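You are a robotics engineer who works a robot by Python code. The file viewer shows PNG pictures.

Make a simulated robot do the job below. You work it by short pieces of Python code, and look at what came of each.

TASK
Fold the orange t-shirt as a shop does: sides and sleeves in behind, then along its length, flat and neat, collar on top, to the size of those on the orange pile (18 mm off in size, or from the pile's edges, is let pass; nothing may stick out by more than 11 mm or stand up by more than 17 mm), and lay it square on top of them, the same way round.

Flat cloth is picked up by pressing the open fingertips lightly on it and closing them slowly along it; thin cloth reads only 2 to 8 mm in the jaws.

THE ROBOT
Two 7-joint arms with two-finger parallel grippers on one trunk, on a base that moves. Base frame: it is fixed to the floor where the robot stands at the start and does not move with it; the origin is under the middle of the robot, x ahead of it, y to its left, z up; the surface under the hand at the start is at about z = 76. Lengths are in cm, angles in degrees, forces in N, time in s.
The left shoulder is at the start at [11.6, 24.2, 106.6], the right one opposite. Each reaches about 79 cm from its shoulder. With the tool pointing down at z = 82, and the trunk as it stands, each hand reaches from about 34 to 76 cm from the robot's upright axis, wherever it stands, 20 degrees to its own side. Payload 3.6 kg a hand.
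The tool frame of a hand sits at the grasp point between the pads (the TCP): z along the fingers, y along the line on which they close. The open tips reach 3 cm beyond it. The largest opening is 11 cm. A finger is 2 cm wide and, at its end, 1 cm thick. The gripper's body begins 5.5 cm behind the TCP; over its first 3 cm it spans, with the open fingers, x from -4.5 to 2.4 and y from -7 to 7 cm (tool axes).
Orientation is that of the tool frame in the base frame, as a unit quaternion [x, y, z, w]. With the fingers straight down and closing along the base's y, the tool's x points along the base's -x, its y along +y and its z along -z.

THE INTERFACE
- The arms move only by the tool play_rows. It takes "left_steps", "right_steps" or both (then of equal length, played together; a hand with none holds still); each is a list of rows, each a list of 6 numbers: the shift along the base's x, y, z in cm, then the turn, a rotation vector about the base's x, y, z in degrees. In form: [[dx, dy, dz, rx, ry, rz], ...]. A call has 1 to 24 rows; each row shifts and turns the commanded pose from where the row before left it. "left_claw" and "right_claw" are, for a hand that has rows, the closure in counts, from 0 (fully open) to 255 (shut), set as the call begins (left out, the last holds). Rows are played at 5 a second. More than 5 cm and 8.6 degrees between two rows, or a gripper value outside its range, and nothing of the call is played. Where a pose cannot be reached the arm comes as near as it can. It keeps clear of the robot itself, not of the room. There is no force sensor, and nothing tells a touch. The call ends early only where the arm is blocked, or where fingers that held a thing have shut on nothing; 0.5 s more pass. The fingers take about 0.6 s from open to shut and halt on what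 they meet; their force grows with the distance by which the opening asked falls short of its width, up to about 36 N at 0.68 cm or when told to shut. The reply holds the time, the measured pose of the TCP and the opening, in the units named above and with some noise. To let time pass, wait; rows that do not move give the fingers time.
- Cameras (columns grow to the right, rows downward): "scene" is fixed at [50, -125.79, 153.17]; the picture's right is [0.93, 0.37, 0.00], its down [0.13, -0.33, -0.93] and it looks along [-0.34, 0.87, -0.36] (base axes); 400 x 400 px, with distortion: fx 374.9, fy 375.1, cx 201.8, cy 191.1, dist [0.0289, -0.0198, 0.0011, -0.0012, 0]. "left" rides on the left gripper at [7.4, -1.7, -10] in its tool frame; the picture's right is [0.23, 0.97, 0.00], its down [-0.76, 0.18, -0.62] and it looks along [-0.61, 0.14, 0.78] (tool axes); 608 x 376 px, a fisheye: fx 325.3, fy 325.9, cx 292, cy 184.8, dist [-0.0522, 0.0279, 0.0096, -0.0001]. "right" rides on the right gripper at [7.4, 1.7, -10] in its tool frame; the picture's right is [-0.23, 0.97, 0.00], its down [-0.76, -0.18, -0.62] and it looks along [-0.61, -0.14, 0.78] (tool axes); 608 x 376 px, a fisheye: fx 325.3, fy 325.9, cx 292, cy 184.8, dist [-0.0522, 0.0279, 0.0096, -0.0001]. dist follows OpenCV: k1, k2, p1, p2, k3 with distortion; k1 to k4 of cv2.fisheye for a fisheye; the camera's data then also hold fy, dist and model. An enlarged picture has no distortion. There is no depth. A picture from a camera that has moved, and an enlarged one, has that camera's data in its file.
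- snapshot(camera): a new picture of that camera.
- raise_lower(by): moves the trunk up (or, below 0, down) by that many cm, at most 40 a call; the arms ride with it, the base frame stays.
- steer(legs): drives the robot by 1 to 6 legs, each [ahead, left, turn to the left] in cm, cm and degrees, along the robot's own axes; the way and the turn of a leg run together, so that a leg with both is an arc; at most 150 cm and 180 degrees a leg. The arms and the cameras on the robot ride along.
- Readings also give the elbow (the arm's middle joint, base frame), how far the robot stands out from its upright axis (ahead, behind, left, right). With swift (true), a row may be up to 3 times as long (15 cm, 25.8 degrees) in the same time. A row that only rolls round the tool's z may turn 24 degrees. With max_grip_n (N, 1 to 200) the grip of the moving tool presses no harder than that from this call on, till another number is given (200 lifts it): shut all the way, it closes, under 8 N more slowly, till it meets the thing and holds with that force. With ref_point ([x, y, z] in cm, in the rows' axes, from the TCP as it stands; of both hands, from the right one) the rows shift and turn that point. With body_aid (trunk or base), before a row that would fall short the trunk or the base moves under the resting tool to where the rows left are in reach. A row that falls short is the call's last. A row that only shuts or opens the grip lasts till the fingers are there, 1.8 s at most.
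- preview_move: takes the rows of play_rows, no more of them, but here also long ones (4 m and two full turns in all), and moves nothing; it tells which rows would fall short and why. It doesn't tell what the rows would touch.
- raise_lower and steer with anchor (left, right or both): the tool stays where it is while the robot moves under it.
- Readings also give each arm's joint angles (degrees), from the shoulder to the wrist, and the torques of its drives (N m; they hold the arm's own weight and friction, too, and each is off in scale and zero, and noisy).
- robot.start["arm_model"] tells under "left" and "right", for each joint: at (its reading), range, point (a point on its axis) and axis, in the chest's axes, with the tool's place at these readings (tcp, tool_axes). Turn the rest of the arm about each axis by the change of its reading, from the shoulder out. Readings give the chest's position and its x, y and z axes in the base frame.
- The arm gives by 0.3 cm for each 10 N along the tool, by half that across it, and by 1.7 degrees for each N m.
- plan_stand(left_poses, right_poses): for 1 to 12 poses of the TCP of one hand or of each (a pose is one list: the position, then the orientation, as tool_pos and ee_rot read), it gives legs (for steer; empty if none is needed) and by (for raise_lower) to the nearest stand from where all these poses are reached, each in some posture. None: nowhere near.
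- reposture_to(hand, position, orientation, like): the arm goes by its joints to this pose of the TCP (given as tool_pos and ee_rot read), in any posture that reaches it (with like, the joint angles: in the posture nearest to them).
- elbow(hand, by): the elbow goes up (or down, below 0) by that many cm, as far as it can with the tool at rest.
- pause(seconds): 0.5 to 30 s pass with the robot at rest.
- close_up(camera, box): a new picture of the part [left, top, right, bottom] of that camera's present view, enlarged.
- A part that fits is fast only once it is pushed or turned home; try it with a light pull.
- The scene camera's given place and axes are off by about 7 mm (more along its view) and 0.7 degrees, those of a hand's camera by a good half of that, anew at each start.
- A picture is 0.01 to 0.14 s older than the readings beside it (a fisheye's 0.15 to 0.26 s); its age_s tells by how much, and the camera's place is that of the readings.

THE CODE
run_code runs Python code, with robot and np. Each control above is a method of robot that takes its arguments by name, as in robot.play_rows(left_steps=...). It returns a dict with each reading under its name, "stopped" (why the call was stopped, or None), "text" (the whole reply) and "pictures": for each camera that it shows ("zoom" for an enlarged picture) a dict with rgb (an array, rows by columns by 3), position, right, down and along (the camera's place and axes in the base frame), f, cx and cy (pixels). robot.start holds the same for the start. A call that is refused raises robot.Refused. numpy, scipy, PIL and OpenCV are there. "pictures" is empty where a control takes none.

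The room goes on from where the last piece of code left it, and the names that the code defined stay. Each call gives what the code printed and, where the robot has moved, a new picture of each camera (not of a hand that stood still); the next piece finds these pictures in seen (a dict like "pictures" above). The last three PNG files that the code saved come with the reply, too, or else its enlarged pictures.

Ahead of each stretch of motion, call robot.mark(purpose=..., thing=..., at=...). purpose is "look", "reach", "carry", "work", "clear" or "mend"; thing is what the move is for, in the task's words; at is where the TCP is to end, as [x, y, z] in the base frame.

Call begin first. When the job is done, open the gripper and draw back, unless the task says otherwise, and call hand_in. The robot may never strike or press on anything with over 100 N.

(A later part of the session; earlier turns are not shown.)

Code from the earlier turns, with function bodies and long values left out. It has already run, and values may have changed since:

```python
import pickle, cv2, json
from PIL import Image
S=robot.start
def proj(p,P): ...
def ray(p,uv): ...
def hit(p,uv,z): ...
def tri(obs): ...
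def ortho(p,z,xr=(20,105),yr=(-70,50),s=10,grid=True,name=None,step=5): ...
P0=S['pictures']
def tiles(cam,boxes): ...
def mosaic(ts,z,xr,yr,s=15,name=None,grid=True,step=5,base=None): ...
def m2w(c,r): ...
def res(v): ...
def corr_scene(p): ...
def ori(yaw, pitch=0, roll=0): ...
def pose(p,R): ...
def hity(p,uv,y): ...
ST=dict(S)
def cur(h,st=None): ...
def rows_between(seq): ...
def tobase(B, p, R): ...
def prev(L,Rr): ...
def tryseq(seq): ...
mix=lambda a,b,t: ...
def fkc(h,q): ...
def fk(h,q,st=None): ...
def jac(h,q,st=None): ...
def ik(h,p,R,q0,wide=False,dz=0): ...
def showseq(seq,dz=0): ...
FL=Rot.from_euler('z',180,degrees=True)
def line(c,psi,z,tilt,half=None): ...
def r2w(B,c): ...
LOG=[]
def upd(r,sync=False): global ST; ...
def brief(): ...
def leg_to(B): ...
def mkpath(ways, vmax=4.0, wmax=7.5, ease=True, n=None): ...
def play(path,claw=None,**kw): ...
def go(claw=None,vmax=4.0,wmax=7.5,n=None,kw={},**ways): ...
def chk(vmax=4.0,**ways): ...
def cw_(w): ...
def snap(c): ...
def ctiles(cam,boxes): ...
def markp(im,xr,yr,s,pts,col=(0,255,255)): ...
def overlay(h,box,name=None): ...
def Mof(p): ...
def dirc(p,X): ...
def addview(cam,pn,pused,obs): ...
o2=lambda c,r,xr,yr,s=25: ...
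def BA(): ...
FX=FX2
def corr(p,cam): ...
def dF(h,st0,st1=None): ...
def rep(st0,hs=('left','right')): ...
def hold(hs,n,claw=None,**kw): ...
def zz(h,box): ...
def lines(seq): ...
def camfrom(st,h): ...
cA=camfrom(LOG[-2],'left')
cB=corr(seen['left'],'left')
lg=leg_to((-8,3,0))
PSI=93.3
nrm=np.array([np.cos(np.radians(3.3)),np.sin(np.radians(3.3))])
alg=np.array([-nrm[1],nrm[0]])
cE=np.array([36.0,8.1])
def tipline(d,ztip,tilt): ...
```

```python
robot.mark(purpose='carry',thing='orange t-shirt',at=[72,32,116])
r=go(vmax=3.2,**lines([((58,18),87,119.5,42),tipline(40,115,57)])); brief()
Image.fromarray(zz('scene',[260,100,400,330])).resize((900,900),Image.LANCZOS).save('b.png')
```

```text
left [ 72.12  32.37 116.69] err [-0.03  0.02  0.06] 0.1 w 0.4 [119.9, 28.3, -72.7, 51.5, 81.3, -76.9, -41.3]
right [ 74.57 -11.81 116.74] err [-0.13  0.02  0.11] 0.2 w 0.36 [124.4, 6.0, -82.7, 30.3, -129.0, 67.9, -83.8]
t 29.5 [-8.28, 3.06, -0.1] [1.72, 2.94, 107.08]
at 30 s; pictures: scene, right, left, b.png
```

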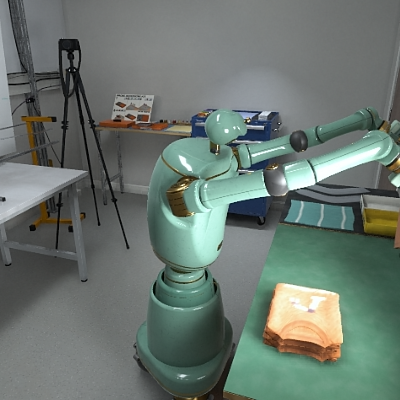

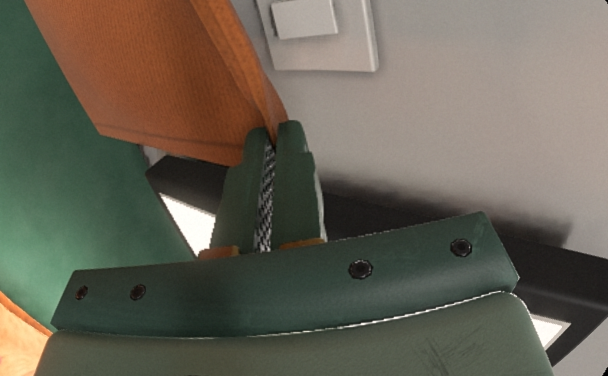

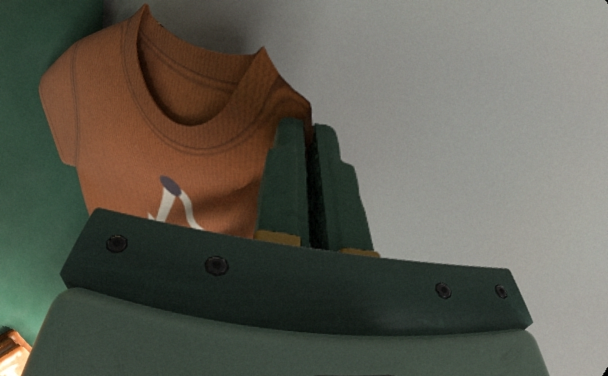

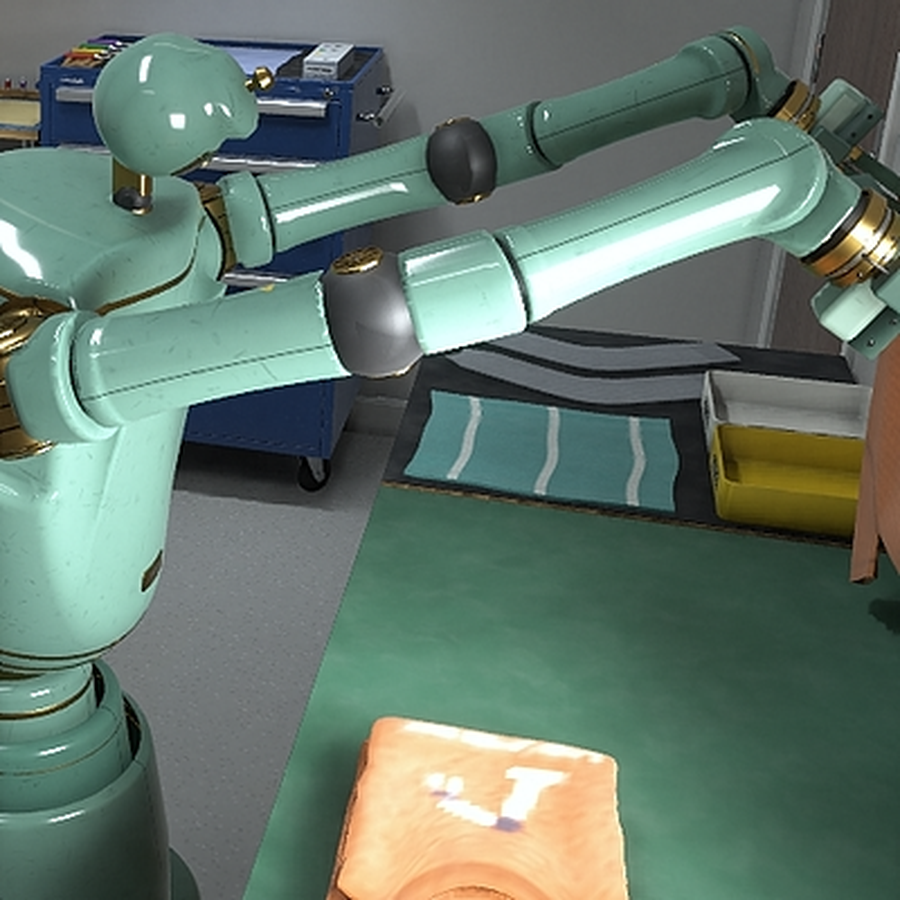

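```python
robot.mark(purpose='work',thing='orange t-shirt',at=[33.6,30.1,80.1])
r=go(vmax=2.6,**lines([tipline(27,102,48),tipline(13,89,38),tipline(4,81,28)])); brief()
def sview(name,box=[255,200,400,345]): Image.fromarray(zz('scene',box)).resize((900,900),Image.LANCZOS).save(name)
sview('b.png')
```

```text
left [37.29 30.39 83.64] err [-0.02  0.05 -0.01] 0.1 w 0.4 [93.2, 71.7, -91.6, 141.1, 77.2, -92.7, 15.4]
right [ 39.83 -13.81  83.75] err [-0.03  0.03  0.1 ] 0.2 w 0.32 [104.3, 47.8, -102.0, 133.9, -156.5, 94.9, -30.3]
t 36.3 [-8.28, 3.06, -0.1] [1.68, 2.94, 107.13]
at 36 s; pictures: scene, right, left, b.png
```

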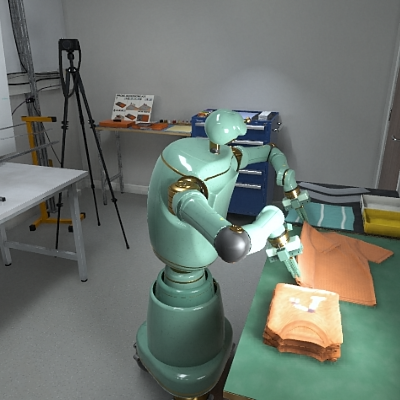

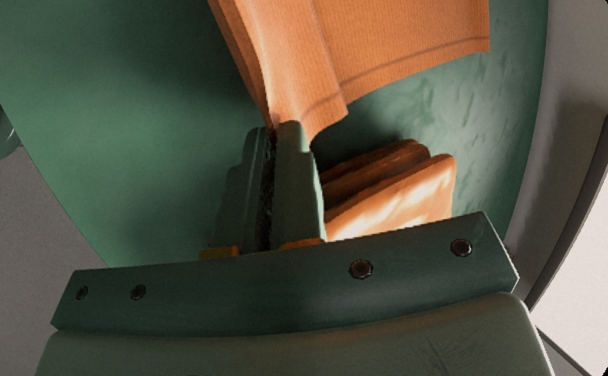

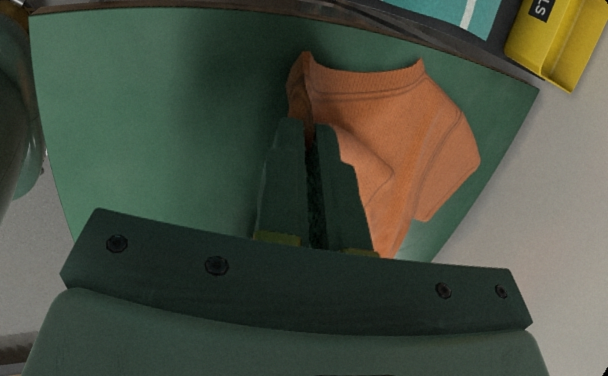

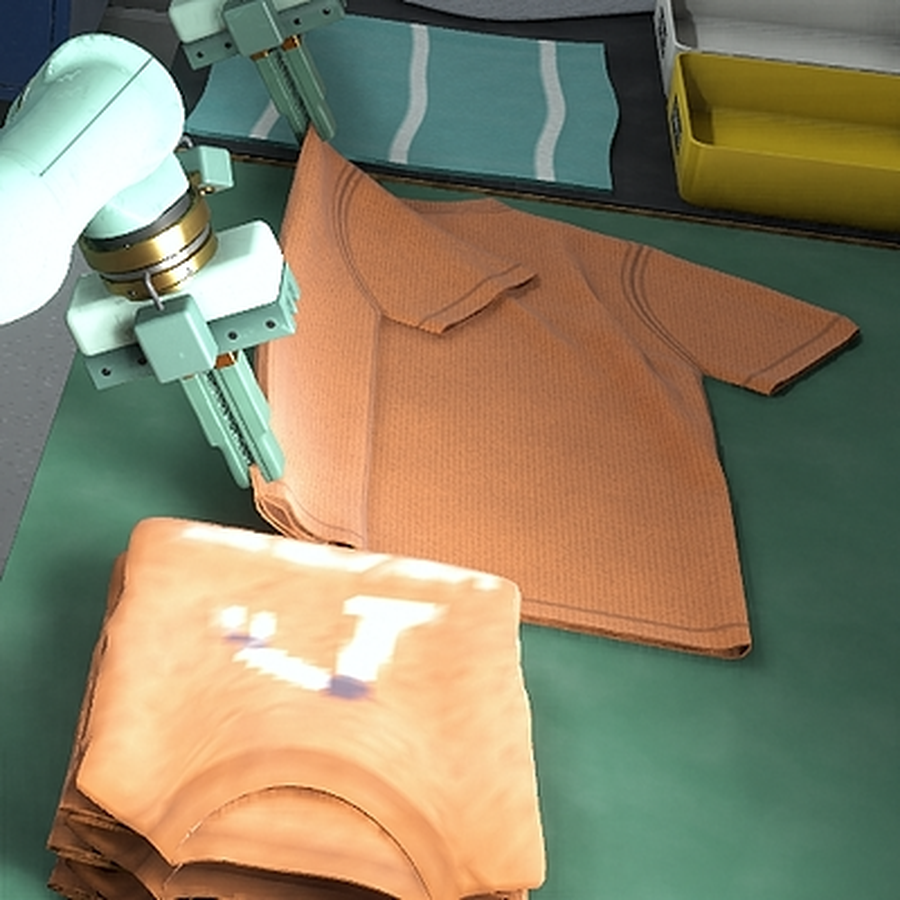

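```python
def smos(name,z=76.2,xr=(24,80),yr=(-24,40),s=18):
    T=ctiles('scene',[[x,y,x+80,y+80] for x in (255,320) for y in (205,250)]+[[320,280,400,360],[255,280,335,360]]); return mosaic(T,z,xr,yr,s,name=name,step=2 if s>=18 else 5)
smos('a.png')
TLx=ctiles('left',[[260,30,500,260]]); TRx=ctiles('right',[[200,0,520,200]])
a=mosaic(TLx,76.2,(24,80),(-24,40),18,step=2,name='b.png'); b=mosaic(TRx,76.2,(24,80),(-24,40),18,step=2,name='c.png')
```

```text
at 36 s; pictures: a.png, b.png, c.png
```

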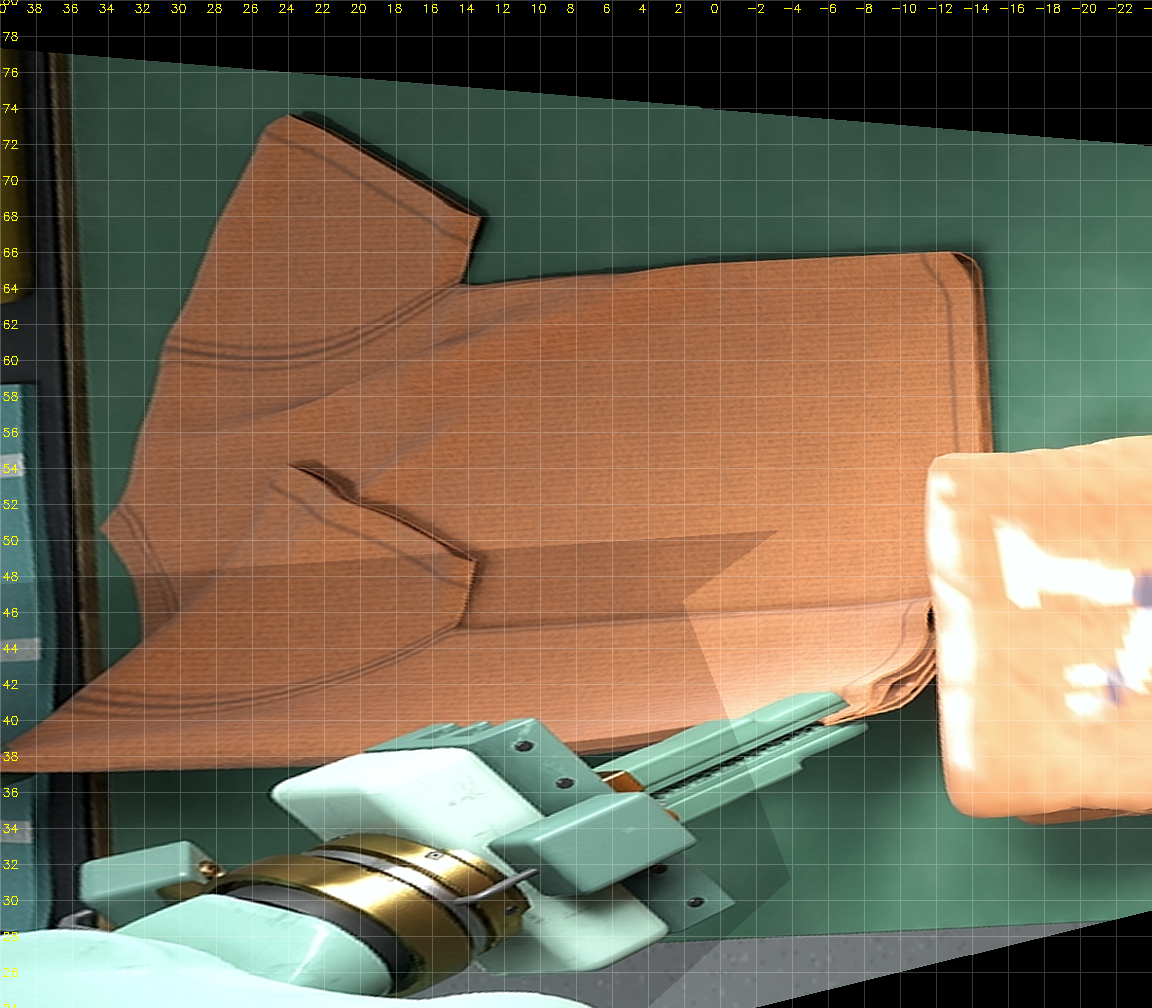

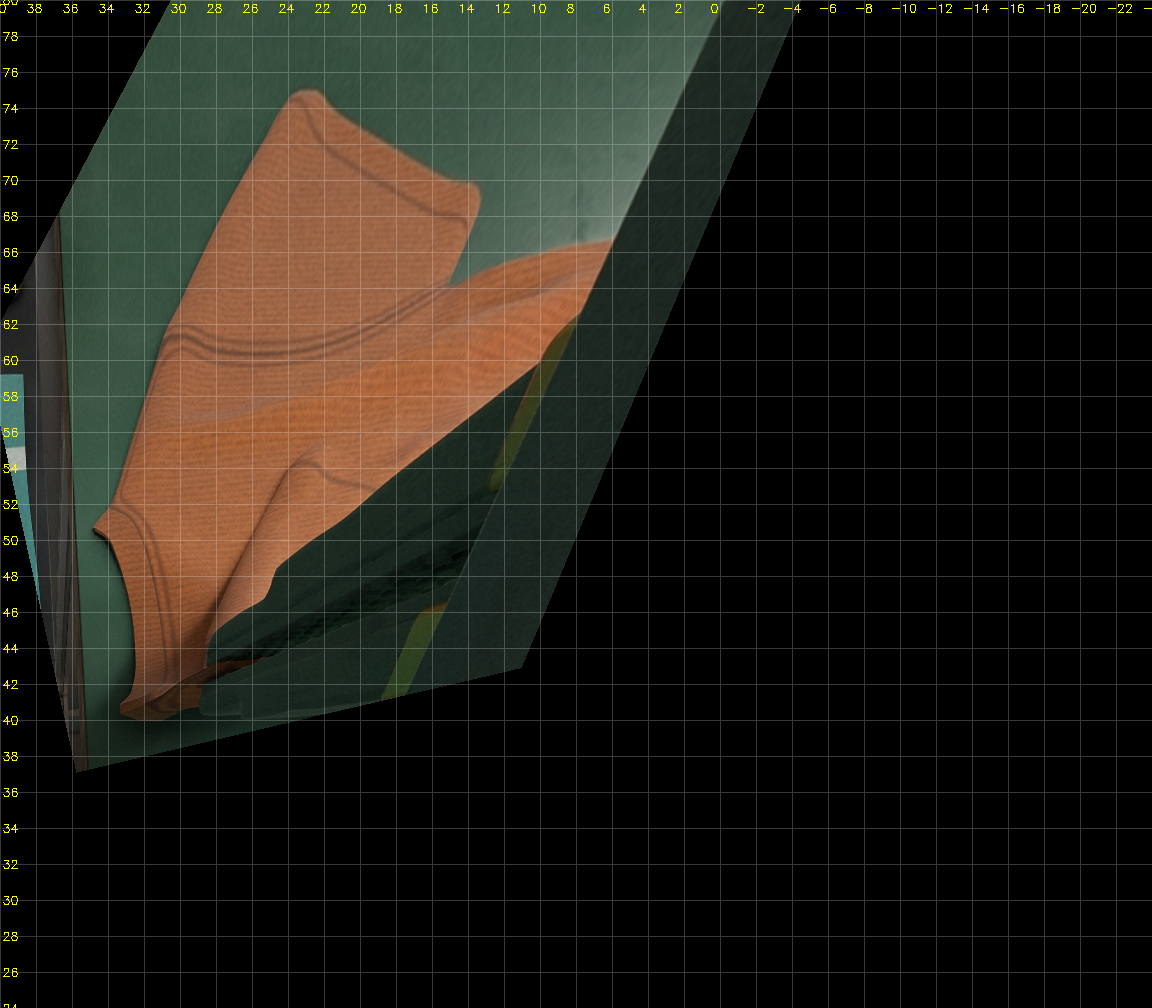

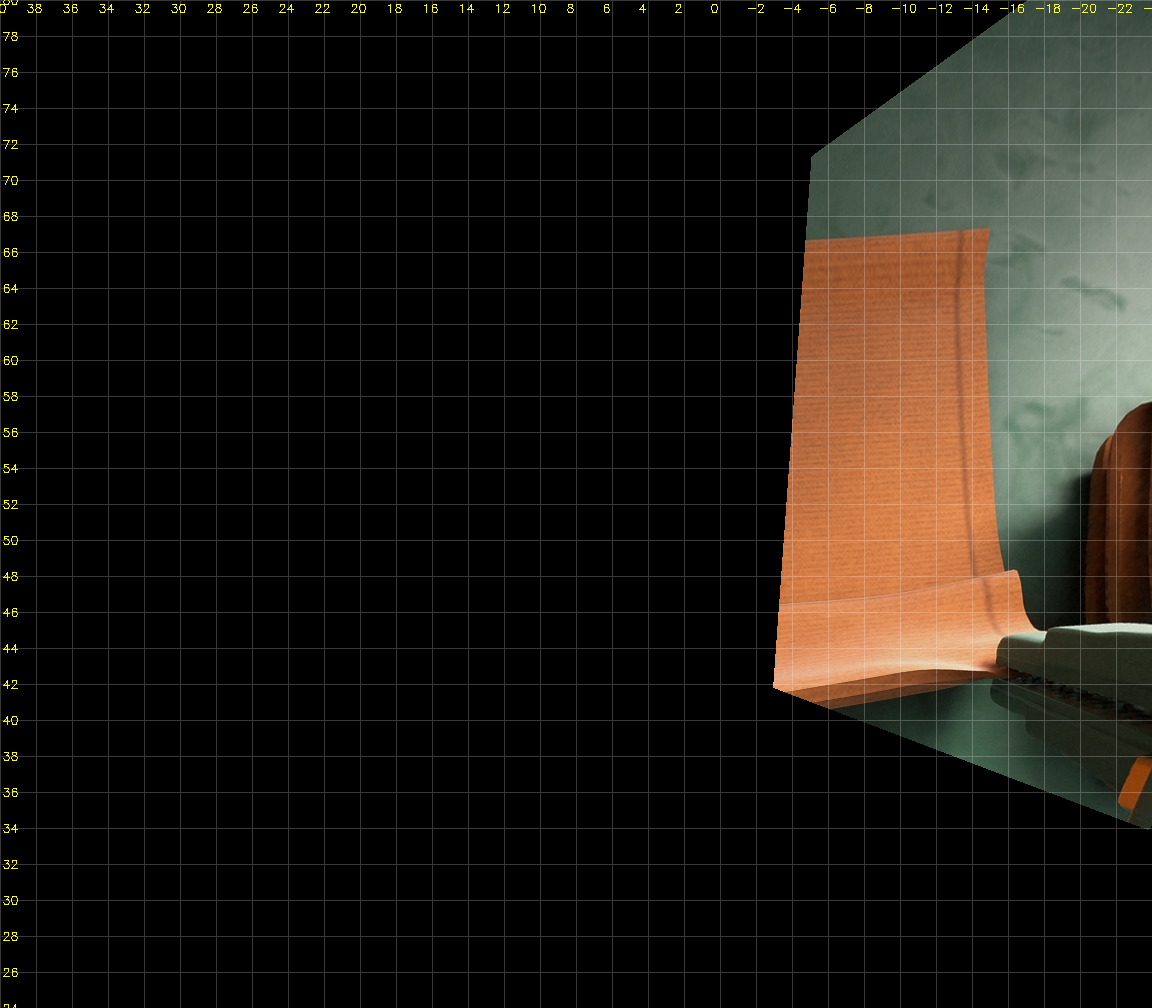

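```python
r=go(vmax=1.8,**lines([tipline(1.2,78.3,24),tipline(-0.2,77.3,21)])); brief()
robot.mark(purpose='clear',thing='orange t-shirt',at=[32,30,88])
r=hold(['left','right'],2,dict(left=cw_(2.6),right=cw_(2.6))); brief()
sview('b.png')
```

```text
left [33.39 30.13 80.14] err [-0.06  0.01  0.04] 0.2 w 0.4 [88.9, 72.4, -94.3, 143.0, 77.4, -92.8, 17.1]
right [ 35.97 -14.11  80.17] err [-0.03 -0.05  0.07] 0.2 w 0.32 [100.0, 48.4, -104.2, 136.2, -156.1, 95.1, -28.6]
t 37.6 [-8.28, 3.06, -0.1] [1.67, 2.93, 107.13]
left [33.41 30.12 80.14] err [-0.04  0.    0.04] 0.2 w 2.59 [88.9, 72.3, -94.3, 143.0, 77.5, -92.8, 17.1]
right [ 35.89 -14.05  80.12] err [-0.11  0.01  0.02] 0.1 w 2.56 [100.0, 48.2, -104.2, 136.3, -156.2, 95.2, -28.5]
t 38.6 [-8.28, 3.06, -0.1] [1.67, 2.94, 107.13]
at 39 s; pictures: scene, right, left, b.png
```

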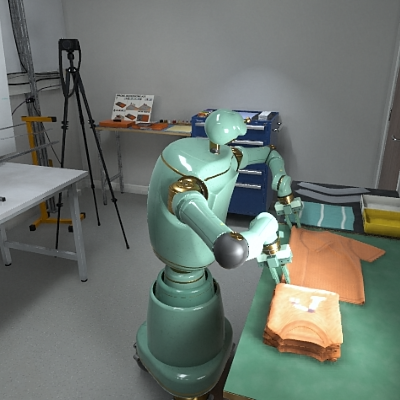

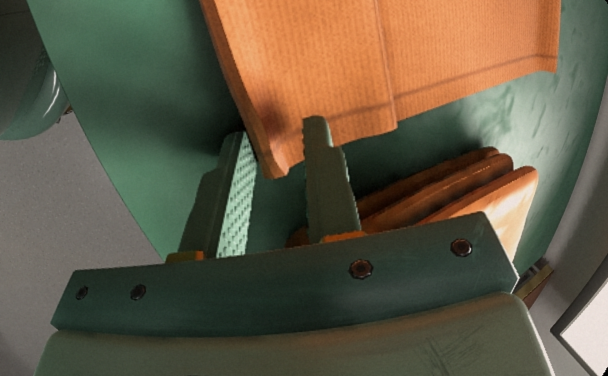

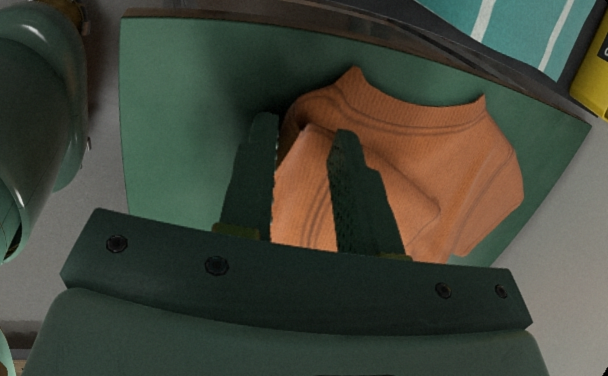

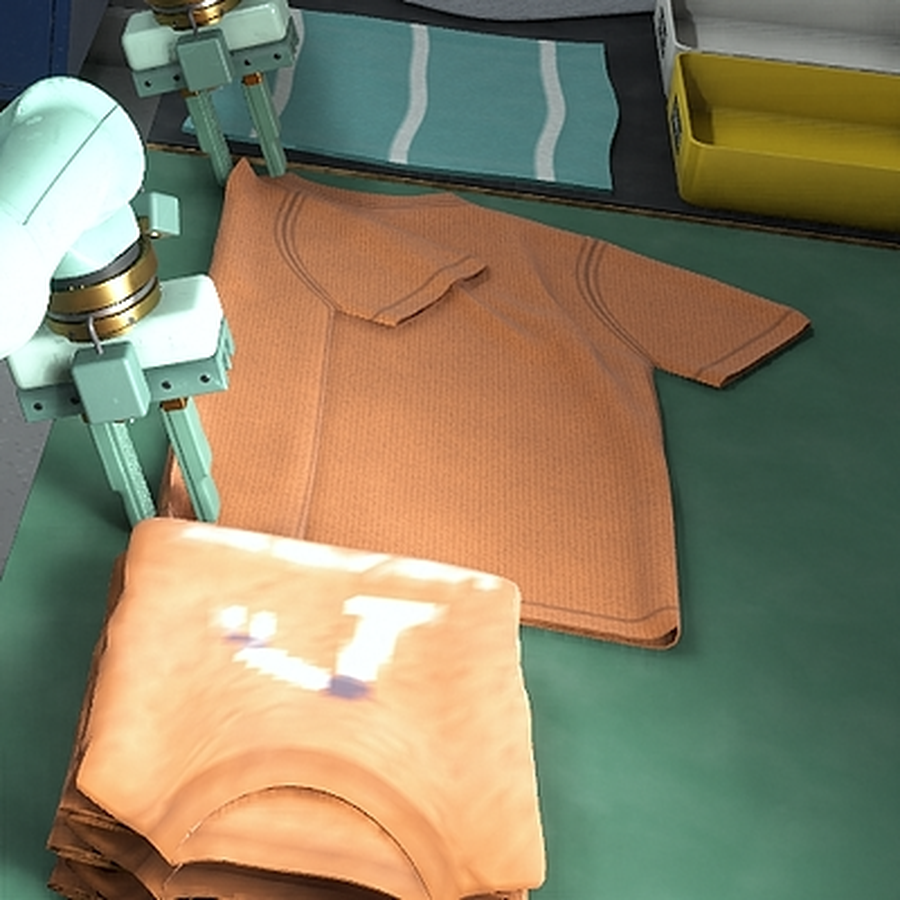

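```python
RV=ori(PSI)*FL
w=lines([tipline(-1.0,79.3,14),tipline(0,84,6),(cE+nrm*7,PSI,93,0)]); chk(**w)
r=go(vmax=3.5,**w); brief()
smos('a.png'); sview('b.png')
```

```text
6 rows: every row is in reach
left [41.71 30.54 93.08] err [-0.   -0.05  0.08] 0.4 w 2.59 [112.2, 58.0, -88.0, 111.5, 136.0, -118.3, 7.2]
right [ 44.16 -13.63  93.11] err [-0.1  -0.04  0.11] 0.5 w 2.56 [117.1, 38.5, -94.8, 103.5, -115.8, 109.7, -64.1]
t 40.5 [-8.28, 3.06, -0.1] [1.67, 2.93, 107.13]
at 40 s; pictures: scene, right, left, a.png, b.png
```

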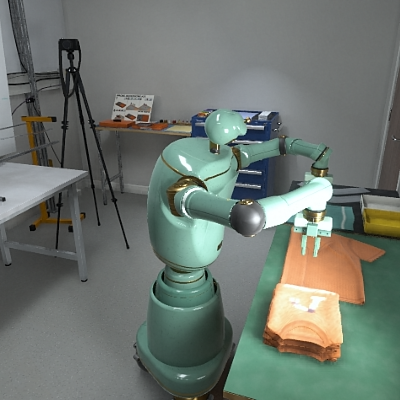

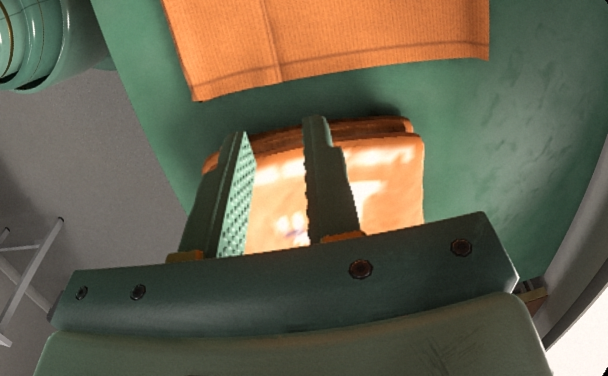

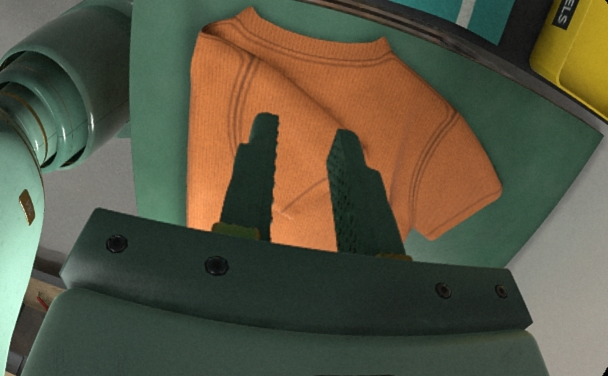

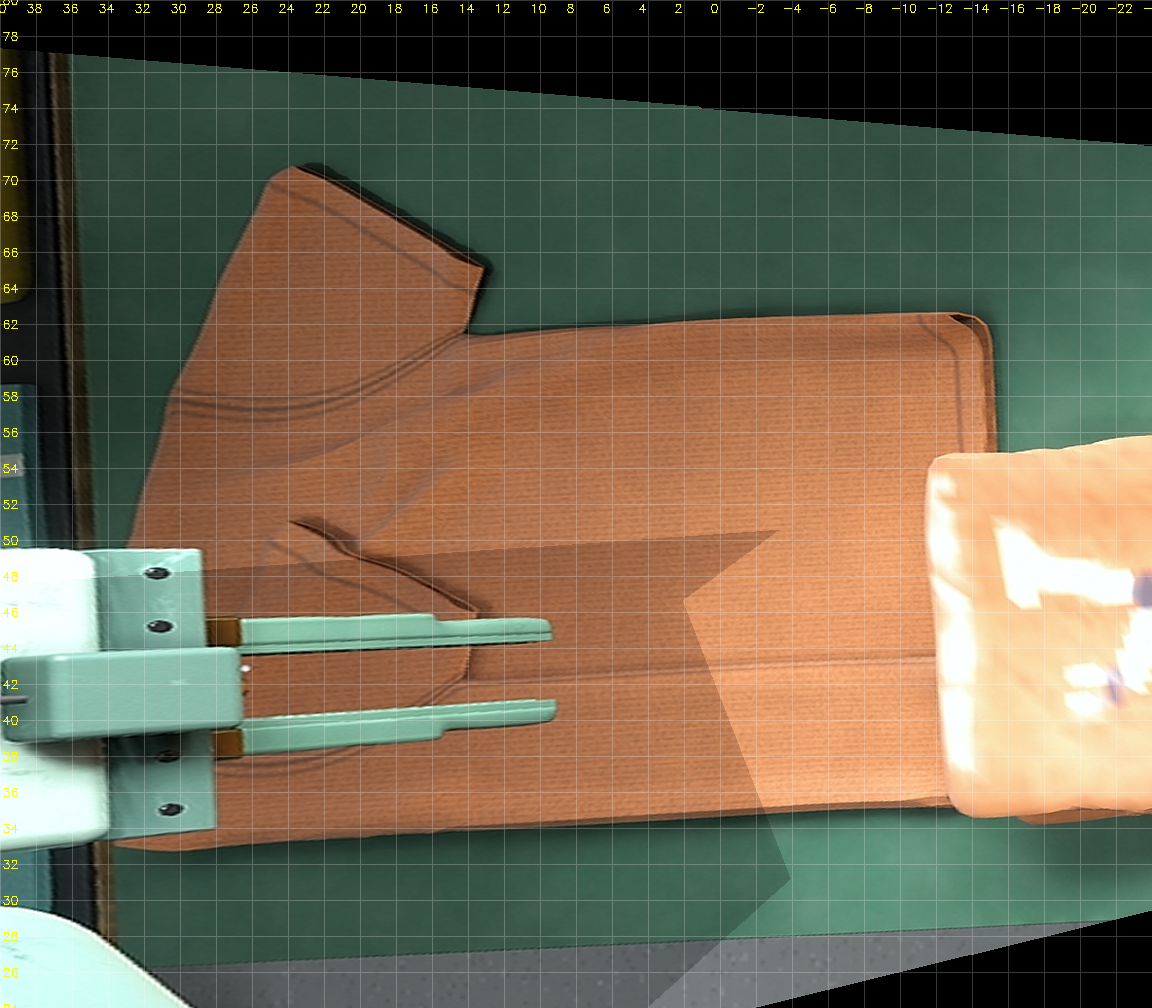

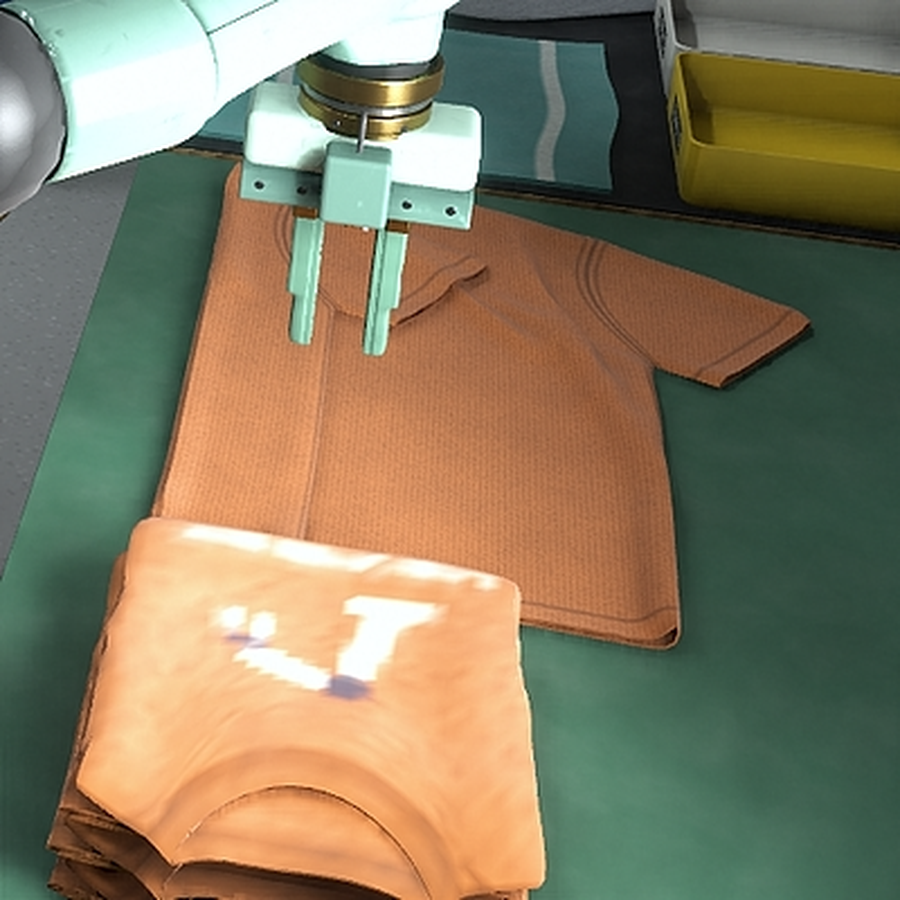

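```python
TLx=ctiles('left',[[170,0,370,130],[330,0,530,160],[170,100,370,260],[330,110,530,260]]); TRx=ctiles('right',[[140,0,330,130],[310,0,510,130],[180,90,440,260]])
a=mosaic(TLx,76.4,(28,76),(0,40),22,step=2); b=mosaic(TRx,76.4,(28,76),(-24,0),22,step=2)
Image.fromarray(np.hstack([a,b])).save('a.png')
Image.fromarray(np.hstack([zz('left',[170,0,330,130]),zz('left',[300,80,520,260])])).save('b.png')
Image.fromarray(np.hstack([zz('scene',[345,235,395,285]),zz('scene',[335,275,385,325])])).resize((1400,700),Image.LANCZOS).save('c.png')
```

```text
at 40 s; pictures: a.png, b.png, c.png
```

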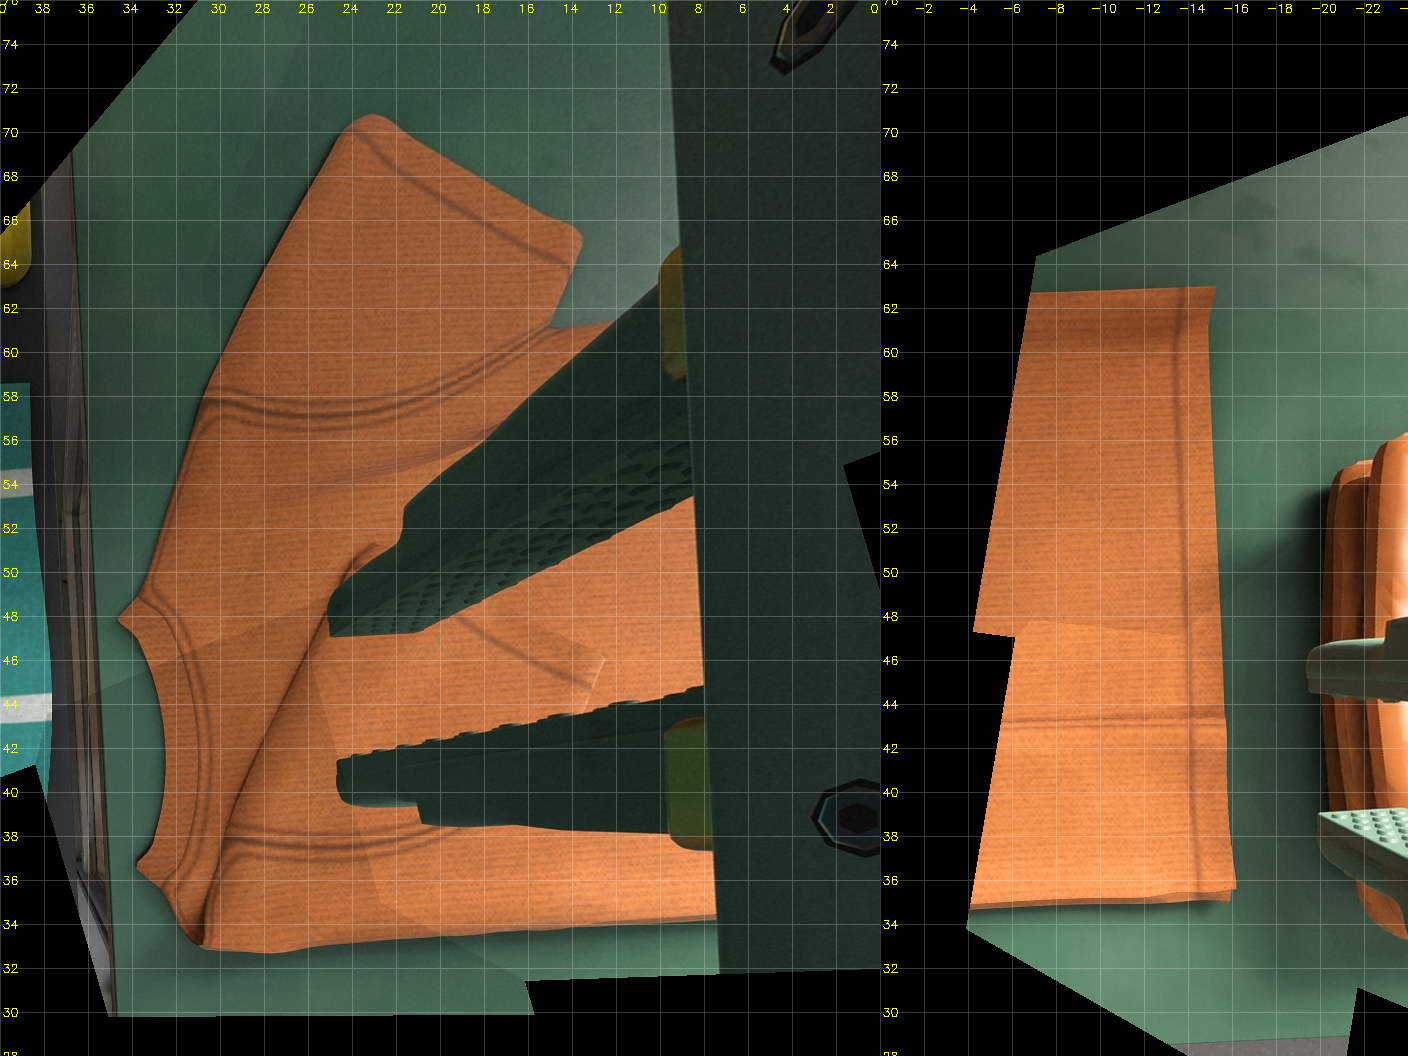

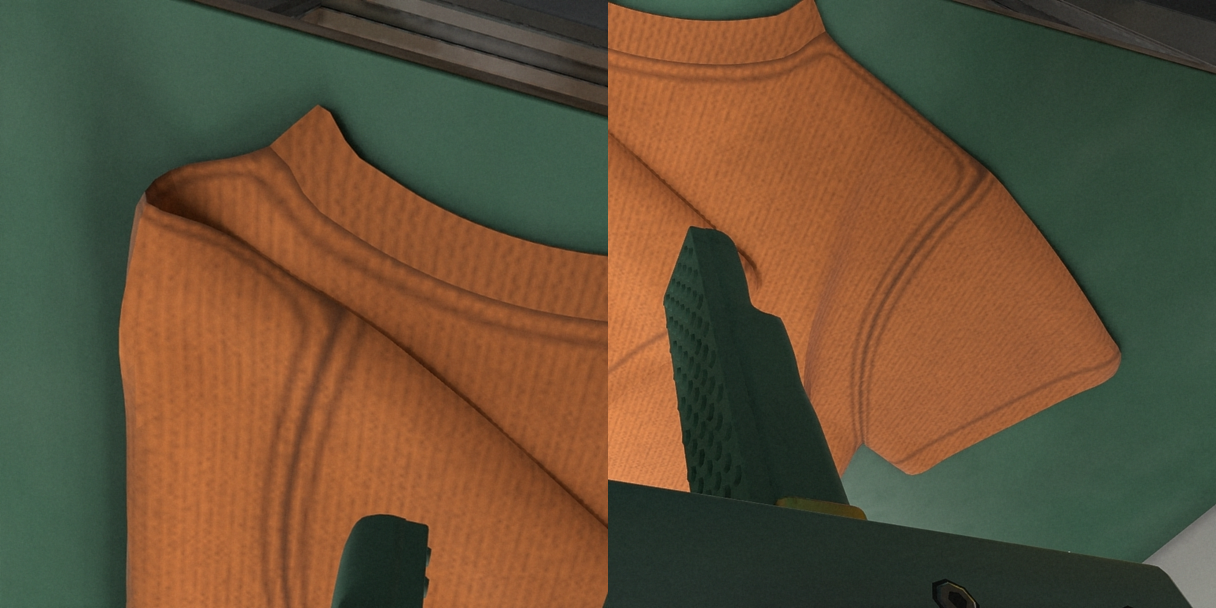

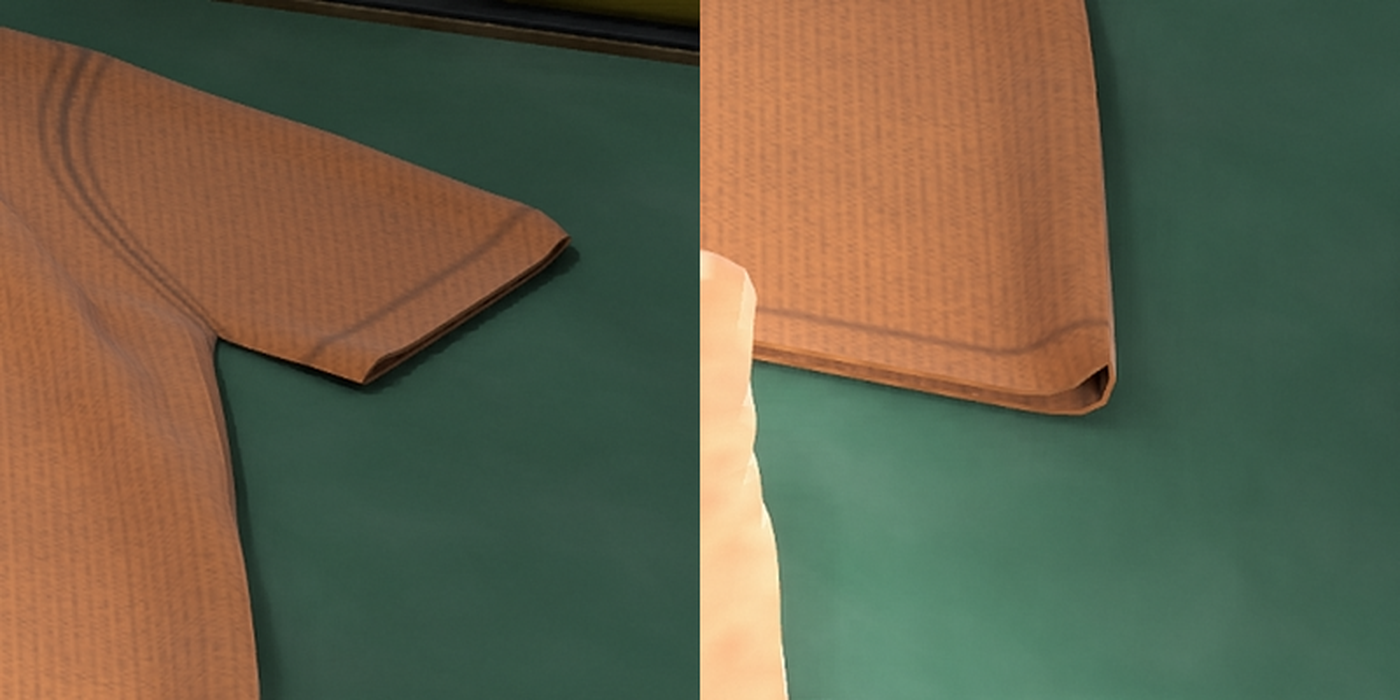

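```python
def W(n,a): return n*nrm+a*alg
def NA(p): return np.array([np.dot(p[:2],nrm),np.dot(p[:2],alg)])
for nme,p in dict(near_hem=(35.1,-15.5),near7=(34.3,7),near20=(33.4,20),near28=(32.8,28),c1=(36.6,33.7),c2=(47.9,34.6),hemc=(62.7,-14.9),ua=(61.1,15),tip=(70.7,23),tipM=(51.2,23),pile_n1=(35.5,-21),pile_n2=(36.8,-42),pile_f1=(54.8,-20.5),pile_f2=(56.5,-40.5),pcf=FX['pcf'],pcn=FX['pcn'],pfold=(45,-19.3)).items(): print(nme,NA(np.array(p)).round(2))
def tp(n,a,ztip,tilt,R0=None):
    R=ori(PSI,0,-tilt)*FL; return (np.r_[W(n,a),ztip]-R.apply([0,0,3]),R)
RN=ori(3.3); RF=ori(3.3)*FL
def tq(n,a,ztip,R): return (np.r_[W(n,a),ztip]-R.apply([0,0,3]),R)
for B in [(2,-18,0),(2,-14,5),(3,-16,8),(1,-12,0)]:
    L=[tp(68.9,18.7,82,0),tp(68.9,18.7,76.2,0),tp(54,18.7,87,15),tp(39.5,18.7,77.8,28),tp(38,18.7,86,10),tq(37,-15.5,86,RN),tq(37,-15.5,76.5,RN),tq(37,-30,92,RN),tq(37,-43,82,RN)]
    Rr=[tp(59.5,-16,82,0),tp(59.5,-16,76.2,0),tp(54,-16,80.5,15),tp(49.2,-16,77.5,28),tp(48,-16,86,10),tq(51,-15.5,86,RF),tq(51,-15.5,76.5,RF),tq(51,-30,92,RF),tq(51,-43,82,RF)]
    print(B,prev([tobase(B,*x) for x in L],[tobase(B,*x) for x in Rr])['text'][:700])
```

```text
near_hem [ 34.15 -17.49]
near7 [34.65  5.01]
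near20 [34.5  18.04]
near28 [34.36 26.07]
c1 [38.48 31.54]
c2 [49.81 31.79]
hemc [ 61.74 -18.48]
ua [61.86 11.46]
tip [71.91 18.89]
tipM [52.44 20.01]
pile_n1 [ 34.23 -23.01]
pile_n2 [ 34.32 -44.05]
pile_f1 [ 53.53 -23.62]
pile_f2 [ 54.07 -43.69]
pcf [ 49.57 -46.37]
pcn [ 39.01 -46.59]
pfold [ 43.81 -21.86]
(2, -18, 0) left hand would fall short: row 4, 5, 6, 7, 8, 9 (row 4: joint 4 at its end (1 is at the shoulder); short by 3.4 cm and 3.0 degrees; no clear posture reaches the last pose from here; it does with the base 0.0 cm ahead and -10.0 to the left; it does with the tool turned by [-15.0, -1.0, 0.0] degrees about the base axes; with body_aid the robot looks for a place from which the rows are in reach)
(2, -14, 5) left hand would fall short: row 4, 5, 6, 9 (row 4: joint 4 at its end (1 is at the shoulder); short by 4.6 cm and 3.0 degrees; no clear posture reaches the last pose from here; it does with the base 0.0 cm ahead and -20.0 to the left; with body_aid the robot looks for a place from which the rows are in reach)
(3, -16, 8) left hand would fall short: row 4, 5, 6, 9 (row 4: joint 4 at its end (1 is at the shoulder); short by 3.4 cm and 3.0 degrees; no clear posture reaches the last pose from here; it does with the base 0.0 cm ahead and -10.0 to the left and the trunk moved by 15.0; with body_aid the robot looks for a place from which the rows are in reach)
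(1, -12, 0) left hand would fall short: row 4, 5, 6, 9 (row 4: joint 4 at its end (1 is at the shoulder); short by 6.4 cm and 4.0 degrees; no clear posture reaches the last pose from here; it does with the base 0.0 cm ahead and -10.0 to the left; it does with the tool turned by [-30.0, -2.0, 0.0] degrees about the base axes; with body_aid the robot looks for a place from which the rows are in reach)
at 40 s; pictures: scene
```

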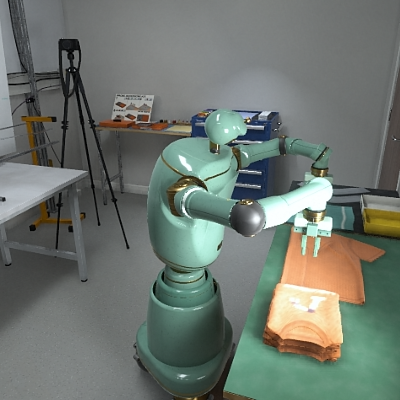

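```python
for B in [(4,-22,2),(3,-21,0),(4,-24,4),(3,-22,2)]:
    L=[tp(68.9,18.7,82,0),tp(68.9,18.7,76.2,0),tp(54,18.7,87,10),tp(39.5,18.7,77.8,18),tp(39,18.7,86,5),tq(51,-15.5,86,RF),tq(51,-15.5,76.5,RF),tq(51,-30,92,RF),tq(51,-43,82,RF)]
    Rr=[tp(59.5,-16,82,0),tp(59.5,-16,76.2,0),tp(54,-16,80.5,15),tp(49.2,-16,77.5,28),tp(48,-16,86,10),tq(37,-15.5,86,RN),tq(37,-15.5,76.5,RN),tq(37,-30,92,RN),tq(37,-43,82,RN)]
    print(B,prev([tobase(B,*x) for x in L],[tobase(B,*x) for x in Rr])['text'][:700])
for h,T in (('left',L),('right',Rr)):
    q=ST[h+'_joint angles']
    for x in T:
        p,R=tobase(B,*x); q,ep,er,el=ik(h,p,R,q,True); print(h[0],p.round(0),q.round(0),round(ep,1),round(er,1),el.round(0))
```

```text
(4, -22, 2) left hand would fall short: row 9 (row 9: joint 2 at its end (1 is at the shoulder); short by 1.4 cm and 0.0 degrees; the last pose is in reach with the trunk moved by -15.0 cm; with body_aid the robot looks for a place from which the rows are in reach)
right hand would fall short: row 9 (row 9: joint 4 at its end (1 is at the shoulder); short by 4.8 cm and 0.0 degrees; the last pose is in reach with the trunk moved by 5.0 cm; with body_aid the robot looks for a place from which the rows are in reach)
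(3, -21, 0) left hand would fall short: row 9 (row 9: joint 2 at its end (1 is at the shoulder); short by 1.3 cm and 0.0 degrees; no clear posture reaches the last pose from here; it does with the base 10.0 cm ahead and 0.0 to the left; it does with the tool turned by [2.0, -30.0, 0.0] degrees about the base axes; with body_aid the robot looks for a place from which the rows are in reach)
(4, -24, 4) left hand would fall short: row 9 (row 9: joint 2 at its end (1 is at the shoulder); short by 0.8 cm and 0.0 degrees; the last pose is in reach with the trunk moved by -15.0 cm; with body_aid the robot looks for a place from which the rows are in reach)
right hand would fall short: row 9 (row 9: joint 4 at its end (1 is at the shoulder); short by 5.2 cm and 0.0 degrees; the last pose is in reach with the trunk moved by 5.0 cm; with body_aid the robot looks for a place from which the rows are in reach)
(3, -22, 2) left hand would fall short: row 9 (row 9: joint 2 at its end (1 is at the shoulder); short by 1.9 cm and 0.0 degrees; no clear posture reaches the last pose from here; it does with the base 10.0 cm ahead and 0.0 to the left; it does with the tool turned by [1.0, -30.0, 0.0] degrees about the base axes; with body_aid the robot looks for a place from which the rows are in reach)
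l [58. 45. 85.] [  99.   41.  -80.   46.  118. -110.  -48.] 0.0 0.0 [ 29.  45. 104.]
l [58. 45. 79.] [  92.   39.  -76.   43.  111. -103.  -53.] 0.0 0.0 [ 29.  44. 101.]
l [43. 45. 90.] [  96.   78.  -76.  108.  118. -106.  -25.] 0.0 0.0 [ 13.  57. 106.]
l [28. 45. 81.] [ 88. 106. -94. 139.  83. -68. -30.] 0.0 0.0 [ -2.  58. 108.]
l [28. 45. 89.] [  89.  101.  -72.  135.  122. -102.  -23.] 0.0 0.0 [  1.  58. 108.]
l [41. 11. 89.] [ 103.   27.  -85.  106.  128. -116.  -60.] 0.0 0.0 [ 33.  38. 106.]
l [41. 11. 80.] [  92.   26.  -89.  104.  111. -107.  -67.] 0.0 0.0 [ 32.  38. 100.]
l [41. -4. 95.] [ 114.    0.  -87.   82.  136. -116.  -58.] 0.0 0.0 [ 34.  24. 111.]
l [ 41. -17.  85.] [ 102.  -23.  -90.   53.  119. -104.  -70.] 0.9 2.6 [ 31.  12. 105.]
r [49. 10. 85.] [ 107.   -8.  -98.   56. -116.  101.  -59.] 0.0 0.0 [ 34. -14. 107.]
r [49. 10. 79.] [ 100.  -10. -100.   53. -118.   95.  -58.] 0.0 0.0 [ 34. -13. 103.]
r [43. 10. 83.] [ 111.   -1. -104.   89. -127.   90.  -25.] 0.0 0.0 [ 35. -18. 109.]
r [38. 10. 80.] [ 115.   -7. -115.  105. -141.   87.    3.] 0.0 0.0 [ 34. -15. 110.]
r [37. 10. 89.] [ 119.   -0. -101.   98. -116.   94.  -22.] 0.0 0.0 [ 34. -18. 113.]
r [27. 10. 89.] [ 120.   -3.  -98.  110. -106.   92.  -99.] 0.0 0.0 [ 34. -17. 114.]
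r [27. 10. 80.] [ 107.   -4. -106.  108. -119.   88.  -95.] 0.0 0.0 [ 34. -16. 107.]
r [27. -4. 95.] [ 125.   27.  -92.  131. -104.  101. -109.] 0.0 0.0 [ 31. -33. 116.]
r [ 27. -17.  85.] [ 115.   55. -106.  143. -123.   97. -123.] 0.0 0.0 [ 23. -45. 109.]
at 40 s; pictures: scene
```

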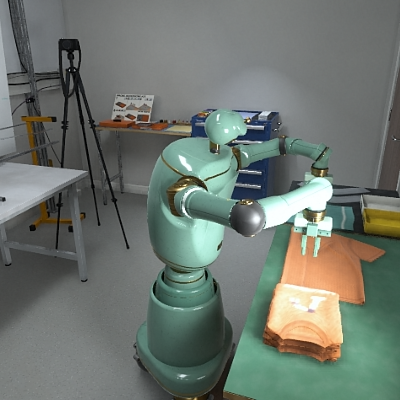

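```python
robot.mark(purpose='reach',thing='orange t-shirt sleeve and side',at=[67.7,22.6,79.3])
r=upd(robot.steer(legs=[leg_to((3,-21.5,0))],anchor='both'),True); brief()
nS,aS=68.9,18.6; nH,aH=59.5,-16.3
w=dict(left=[tp(63,20.5,85,0),tp(nS,aS,78.3,0)],right=[tp(56,-16.3,85,0),tp(nH,aH,78.3,0)]); chk(**w)
```

```text
left [41.68 30.75 93.03] err [0. 0. 0.] 0.0 w 2.59 [108.1, 97.9, -82.0, 110.2, 136.7, -124.6, -30.6]
right [ 44.21 -13.51  93.14] err [0. 0. 0.] 0.0 w 2.56 [114.3, -0.6, -88.1, 97.5, -116.5, 110.2, -30.6]
t 46.4 [2.85, -21.6, 0.1] [12.91, -21.48, 107.1]
9 rows: every row is in reach
at 46 s; pictures: scene
```

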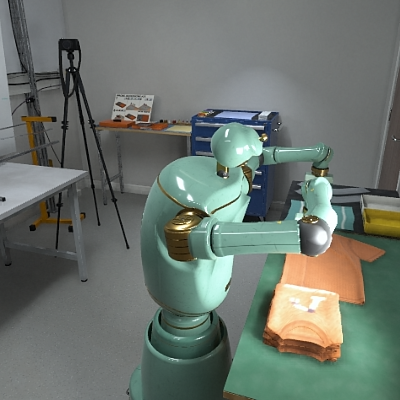

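```python
r=go(claw=dict(left=cw_(3.8),right=cw_(3.6)),**w); brief()
def hview(h,z,xr,yr,s=30,boxes=None,tips=True):
    T=ctiles(h,boxes or [[100,0,300,200],[230,0,430,200],[370,0,570,200],[150,120,450,280]]); im=mosaic(T,z,xr,yr,s,step=2,base=corr(robot.snapshot(camera=h)['pictures'][h],h))
    if tips:
        p,R=cur(h); wd=ST[h+'_gripper_width']/2
        for sg in (-1,1):
            P=np.array([p+R.apply([a,sg*b,3]) for a,b in ((-1,wd),(1,wd),(1,wd+1),(-1,wd+1))])
            cv2.polylines(im,[np.stack([(yr[1]-P[:,1])*s,(xr[1]-P[:,0])*s],1).round().astype(np.int32)],True,(0,255,255),1)
    return im
Image.fromarray(np.hstack([hview('left',76.4,(50,76),(10,34)),hview('right',76.4,(44,70),(-22,-4))])).save('a.png')
```

```text
left [67.74 22.52 81.28] err [ 0.02 -0.02 -0.02] 0.3 w 3.78 [95.0, 44.5, -80.7, 50.3, 116.1, -104.6, -48.4]
right [ 60.36 -12.88  81.28] err [ 0.02 -0.03 -0.02] 0.3 w 3.53 [103.0, -10.8, -99.6, 52.5, -116.0, 97.2, -59.7]
t 48.8 [2.85, -21.59, 0.1] [12.98, -21.49, 107.03]
at 49 s; pictures: scene, right, left, a.png
```

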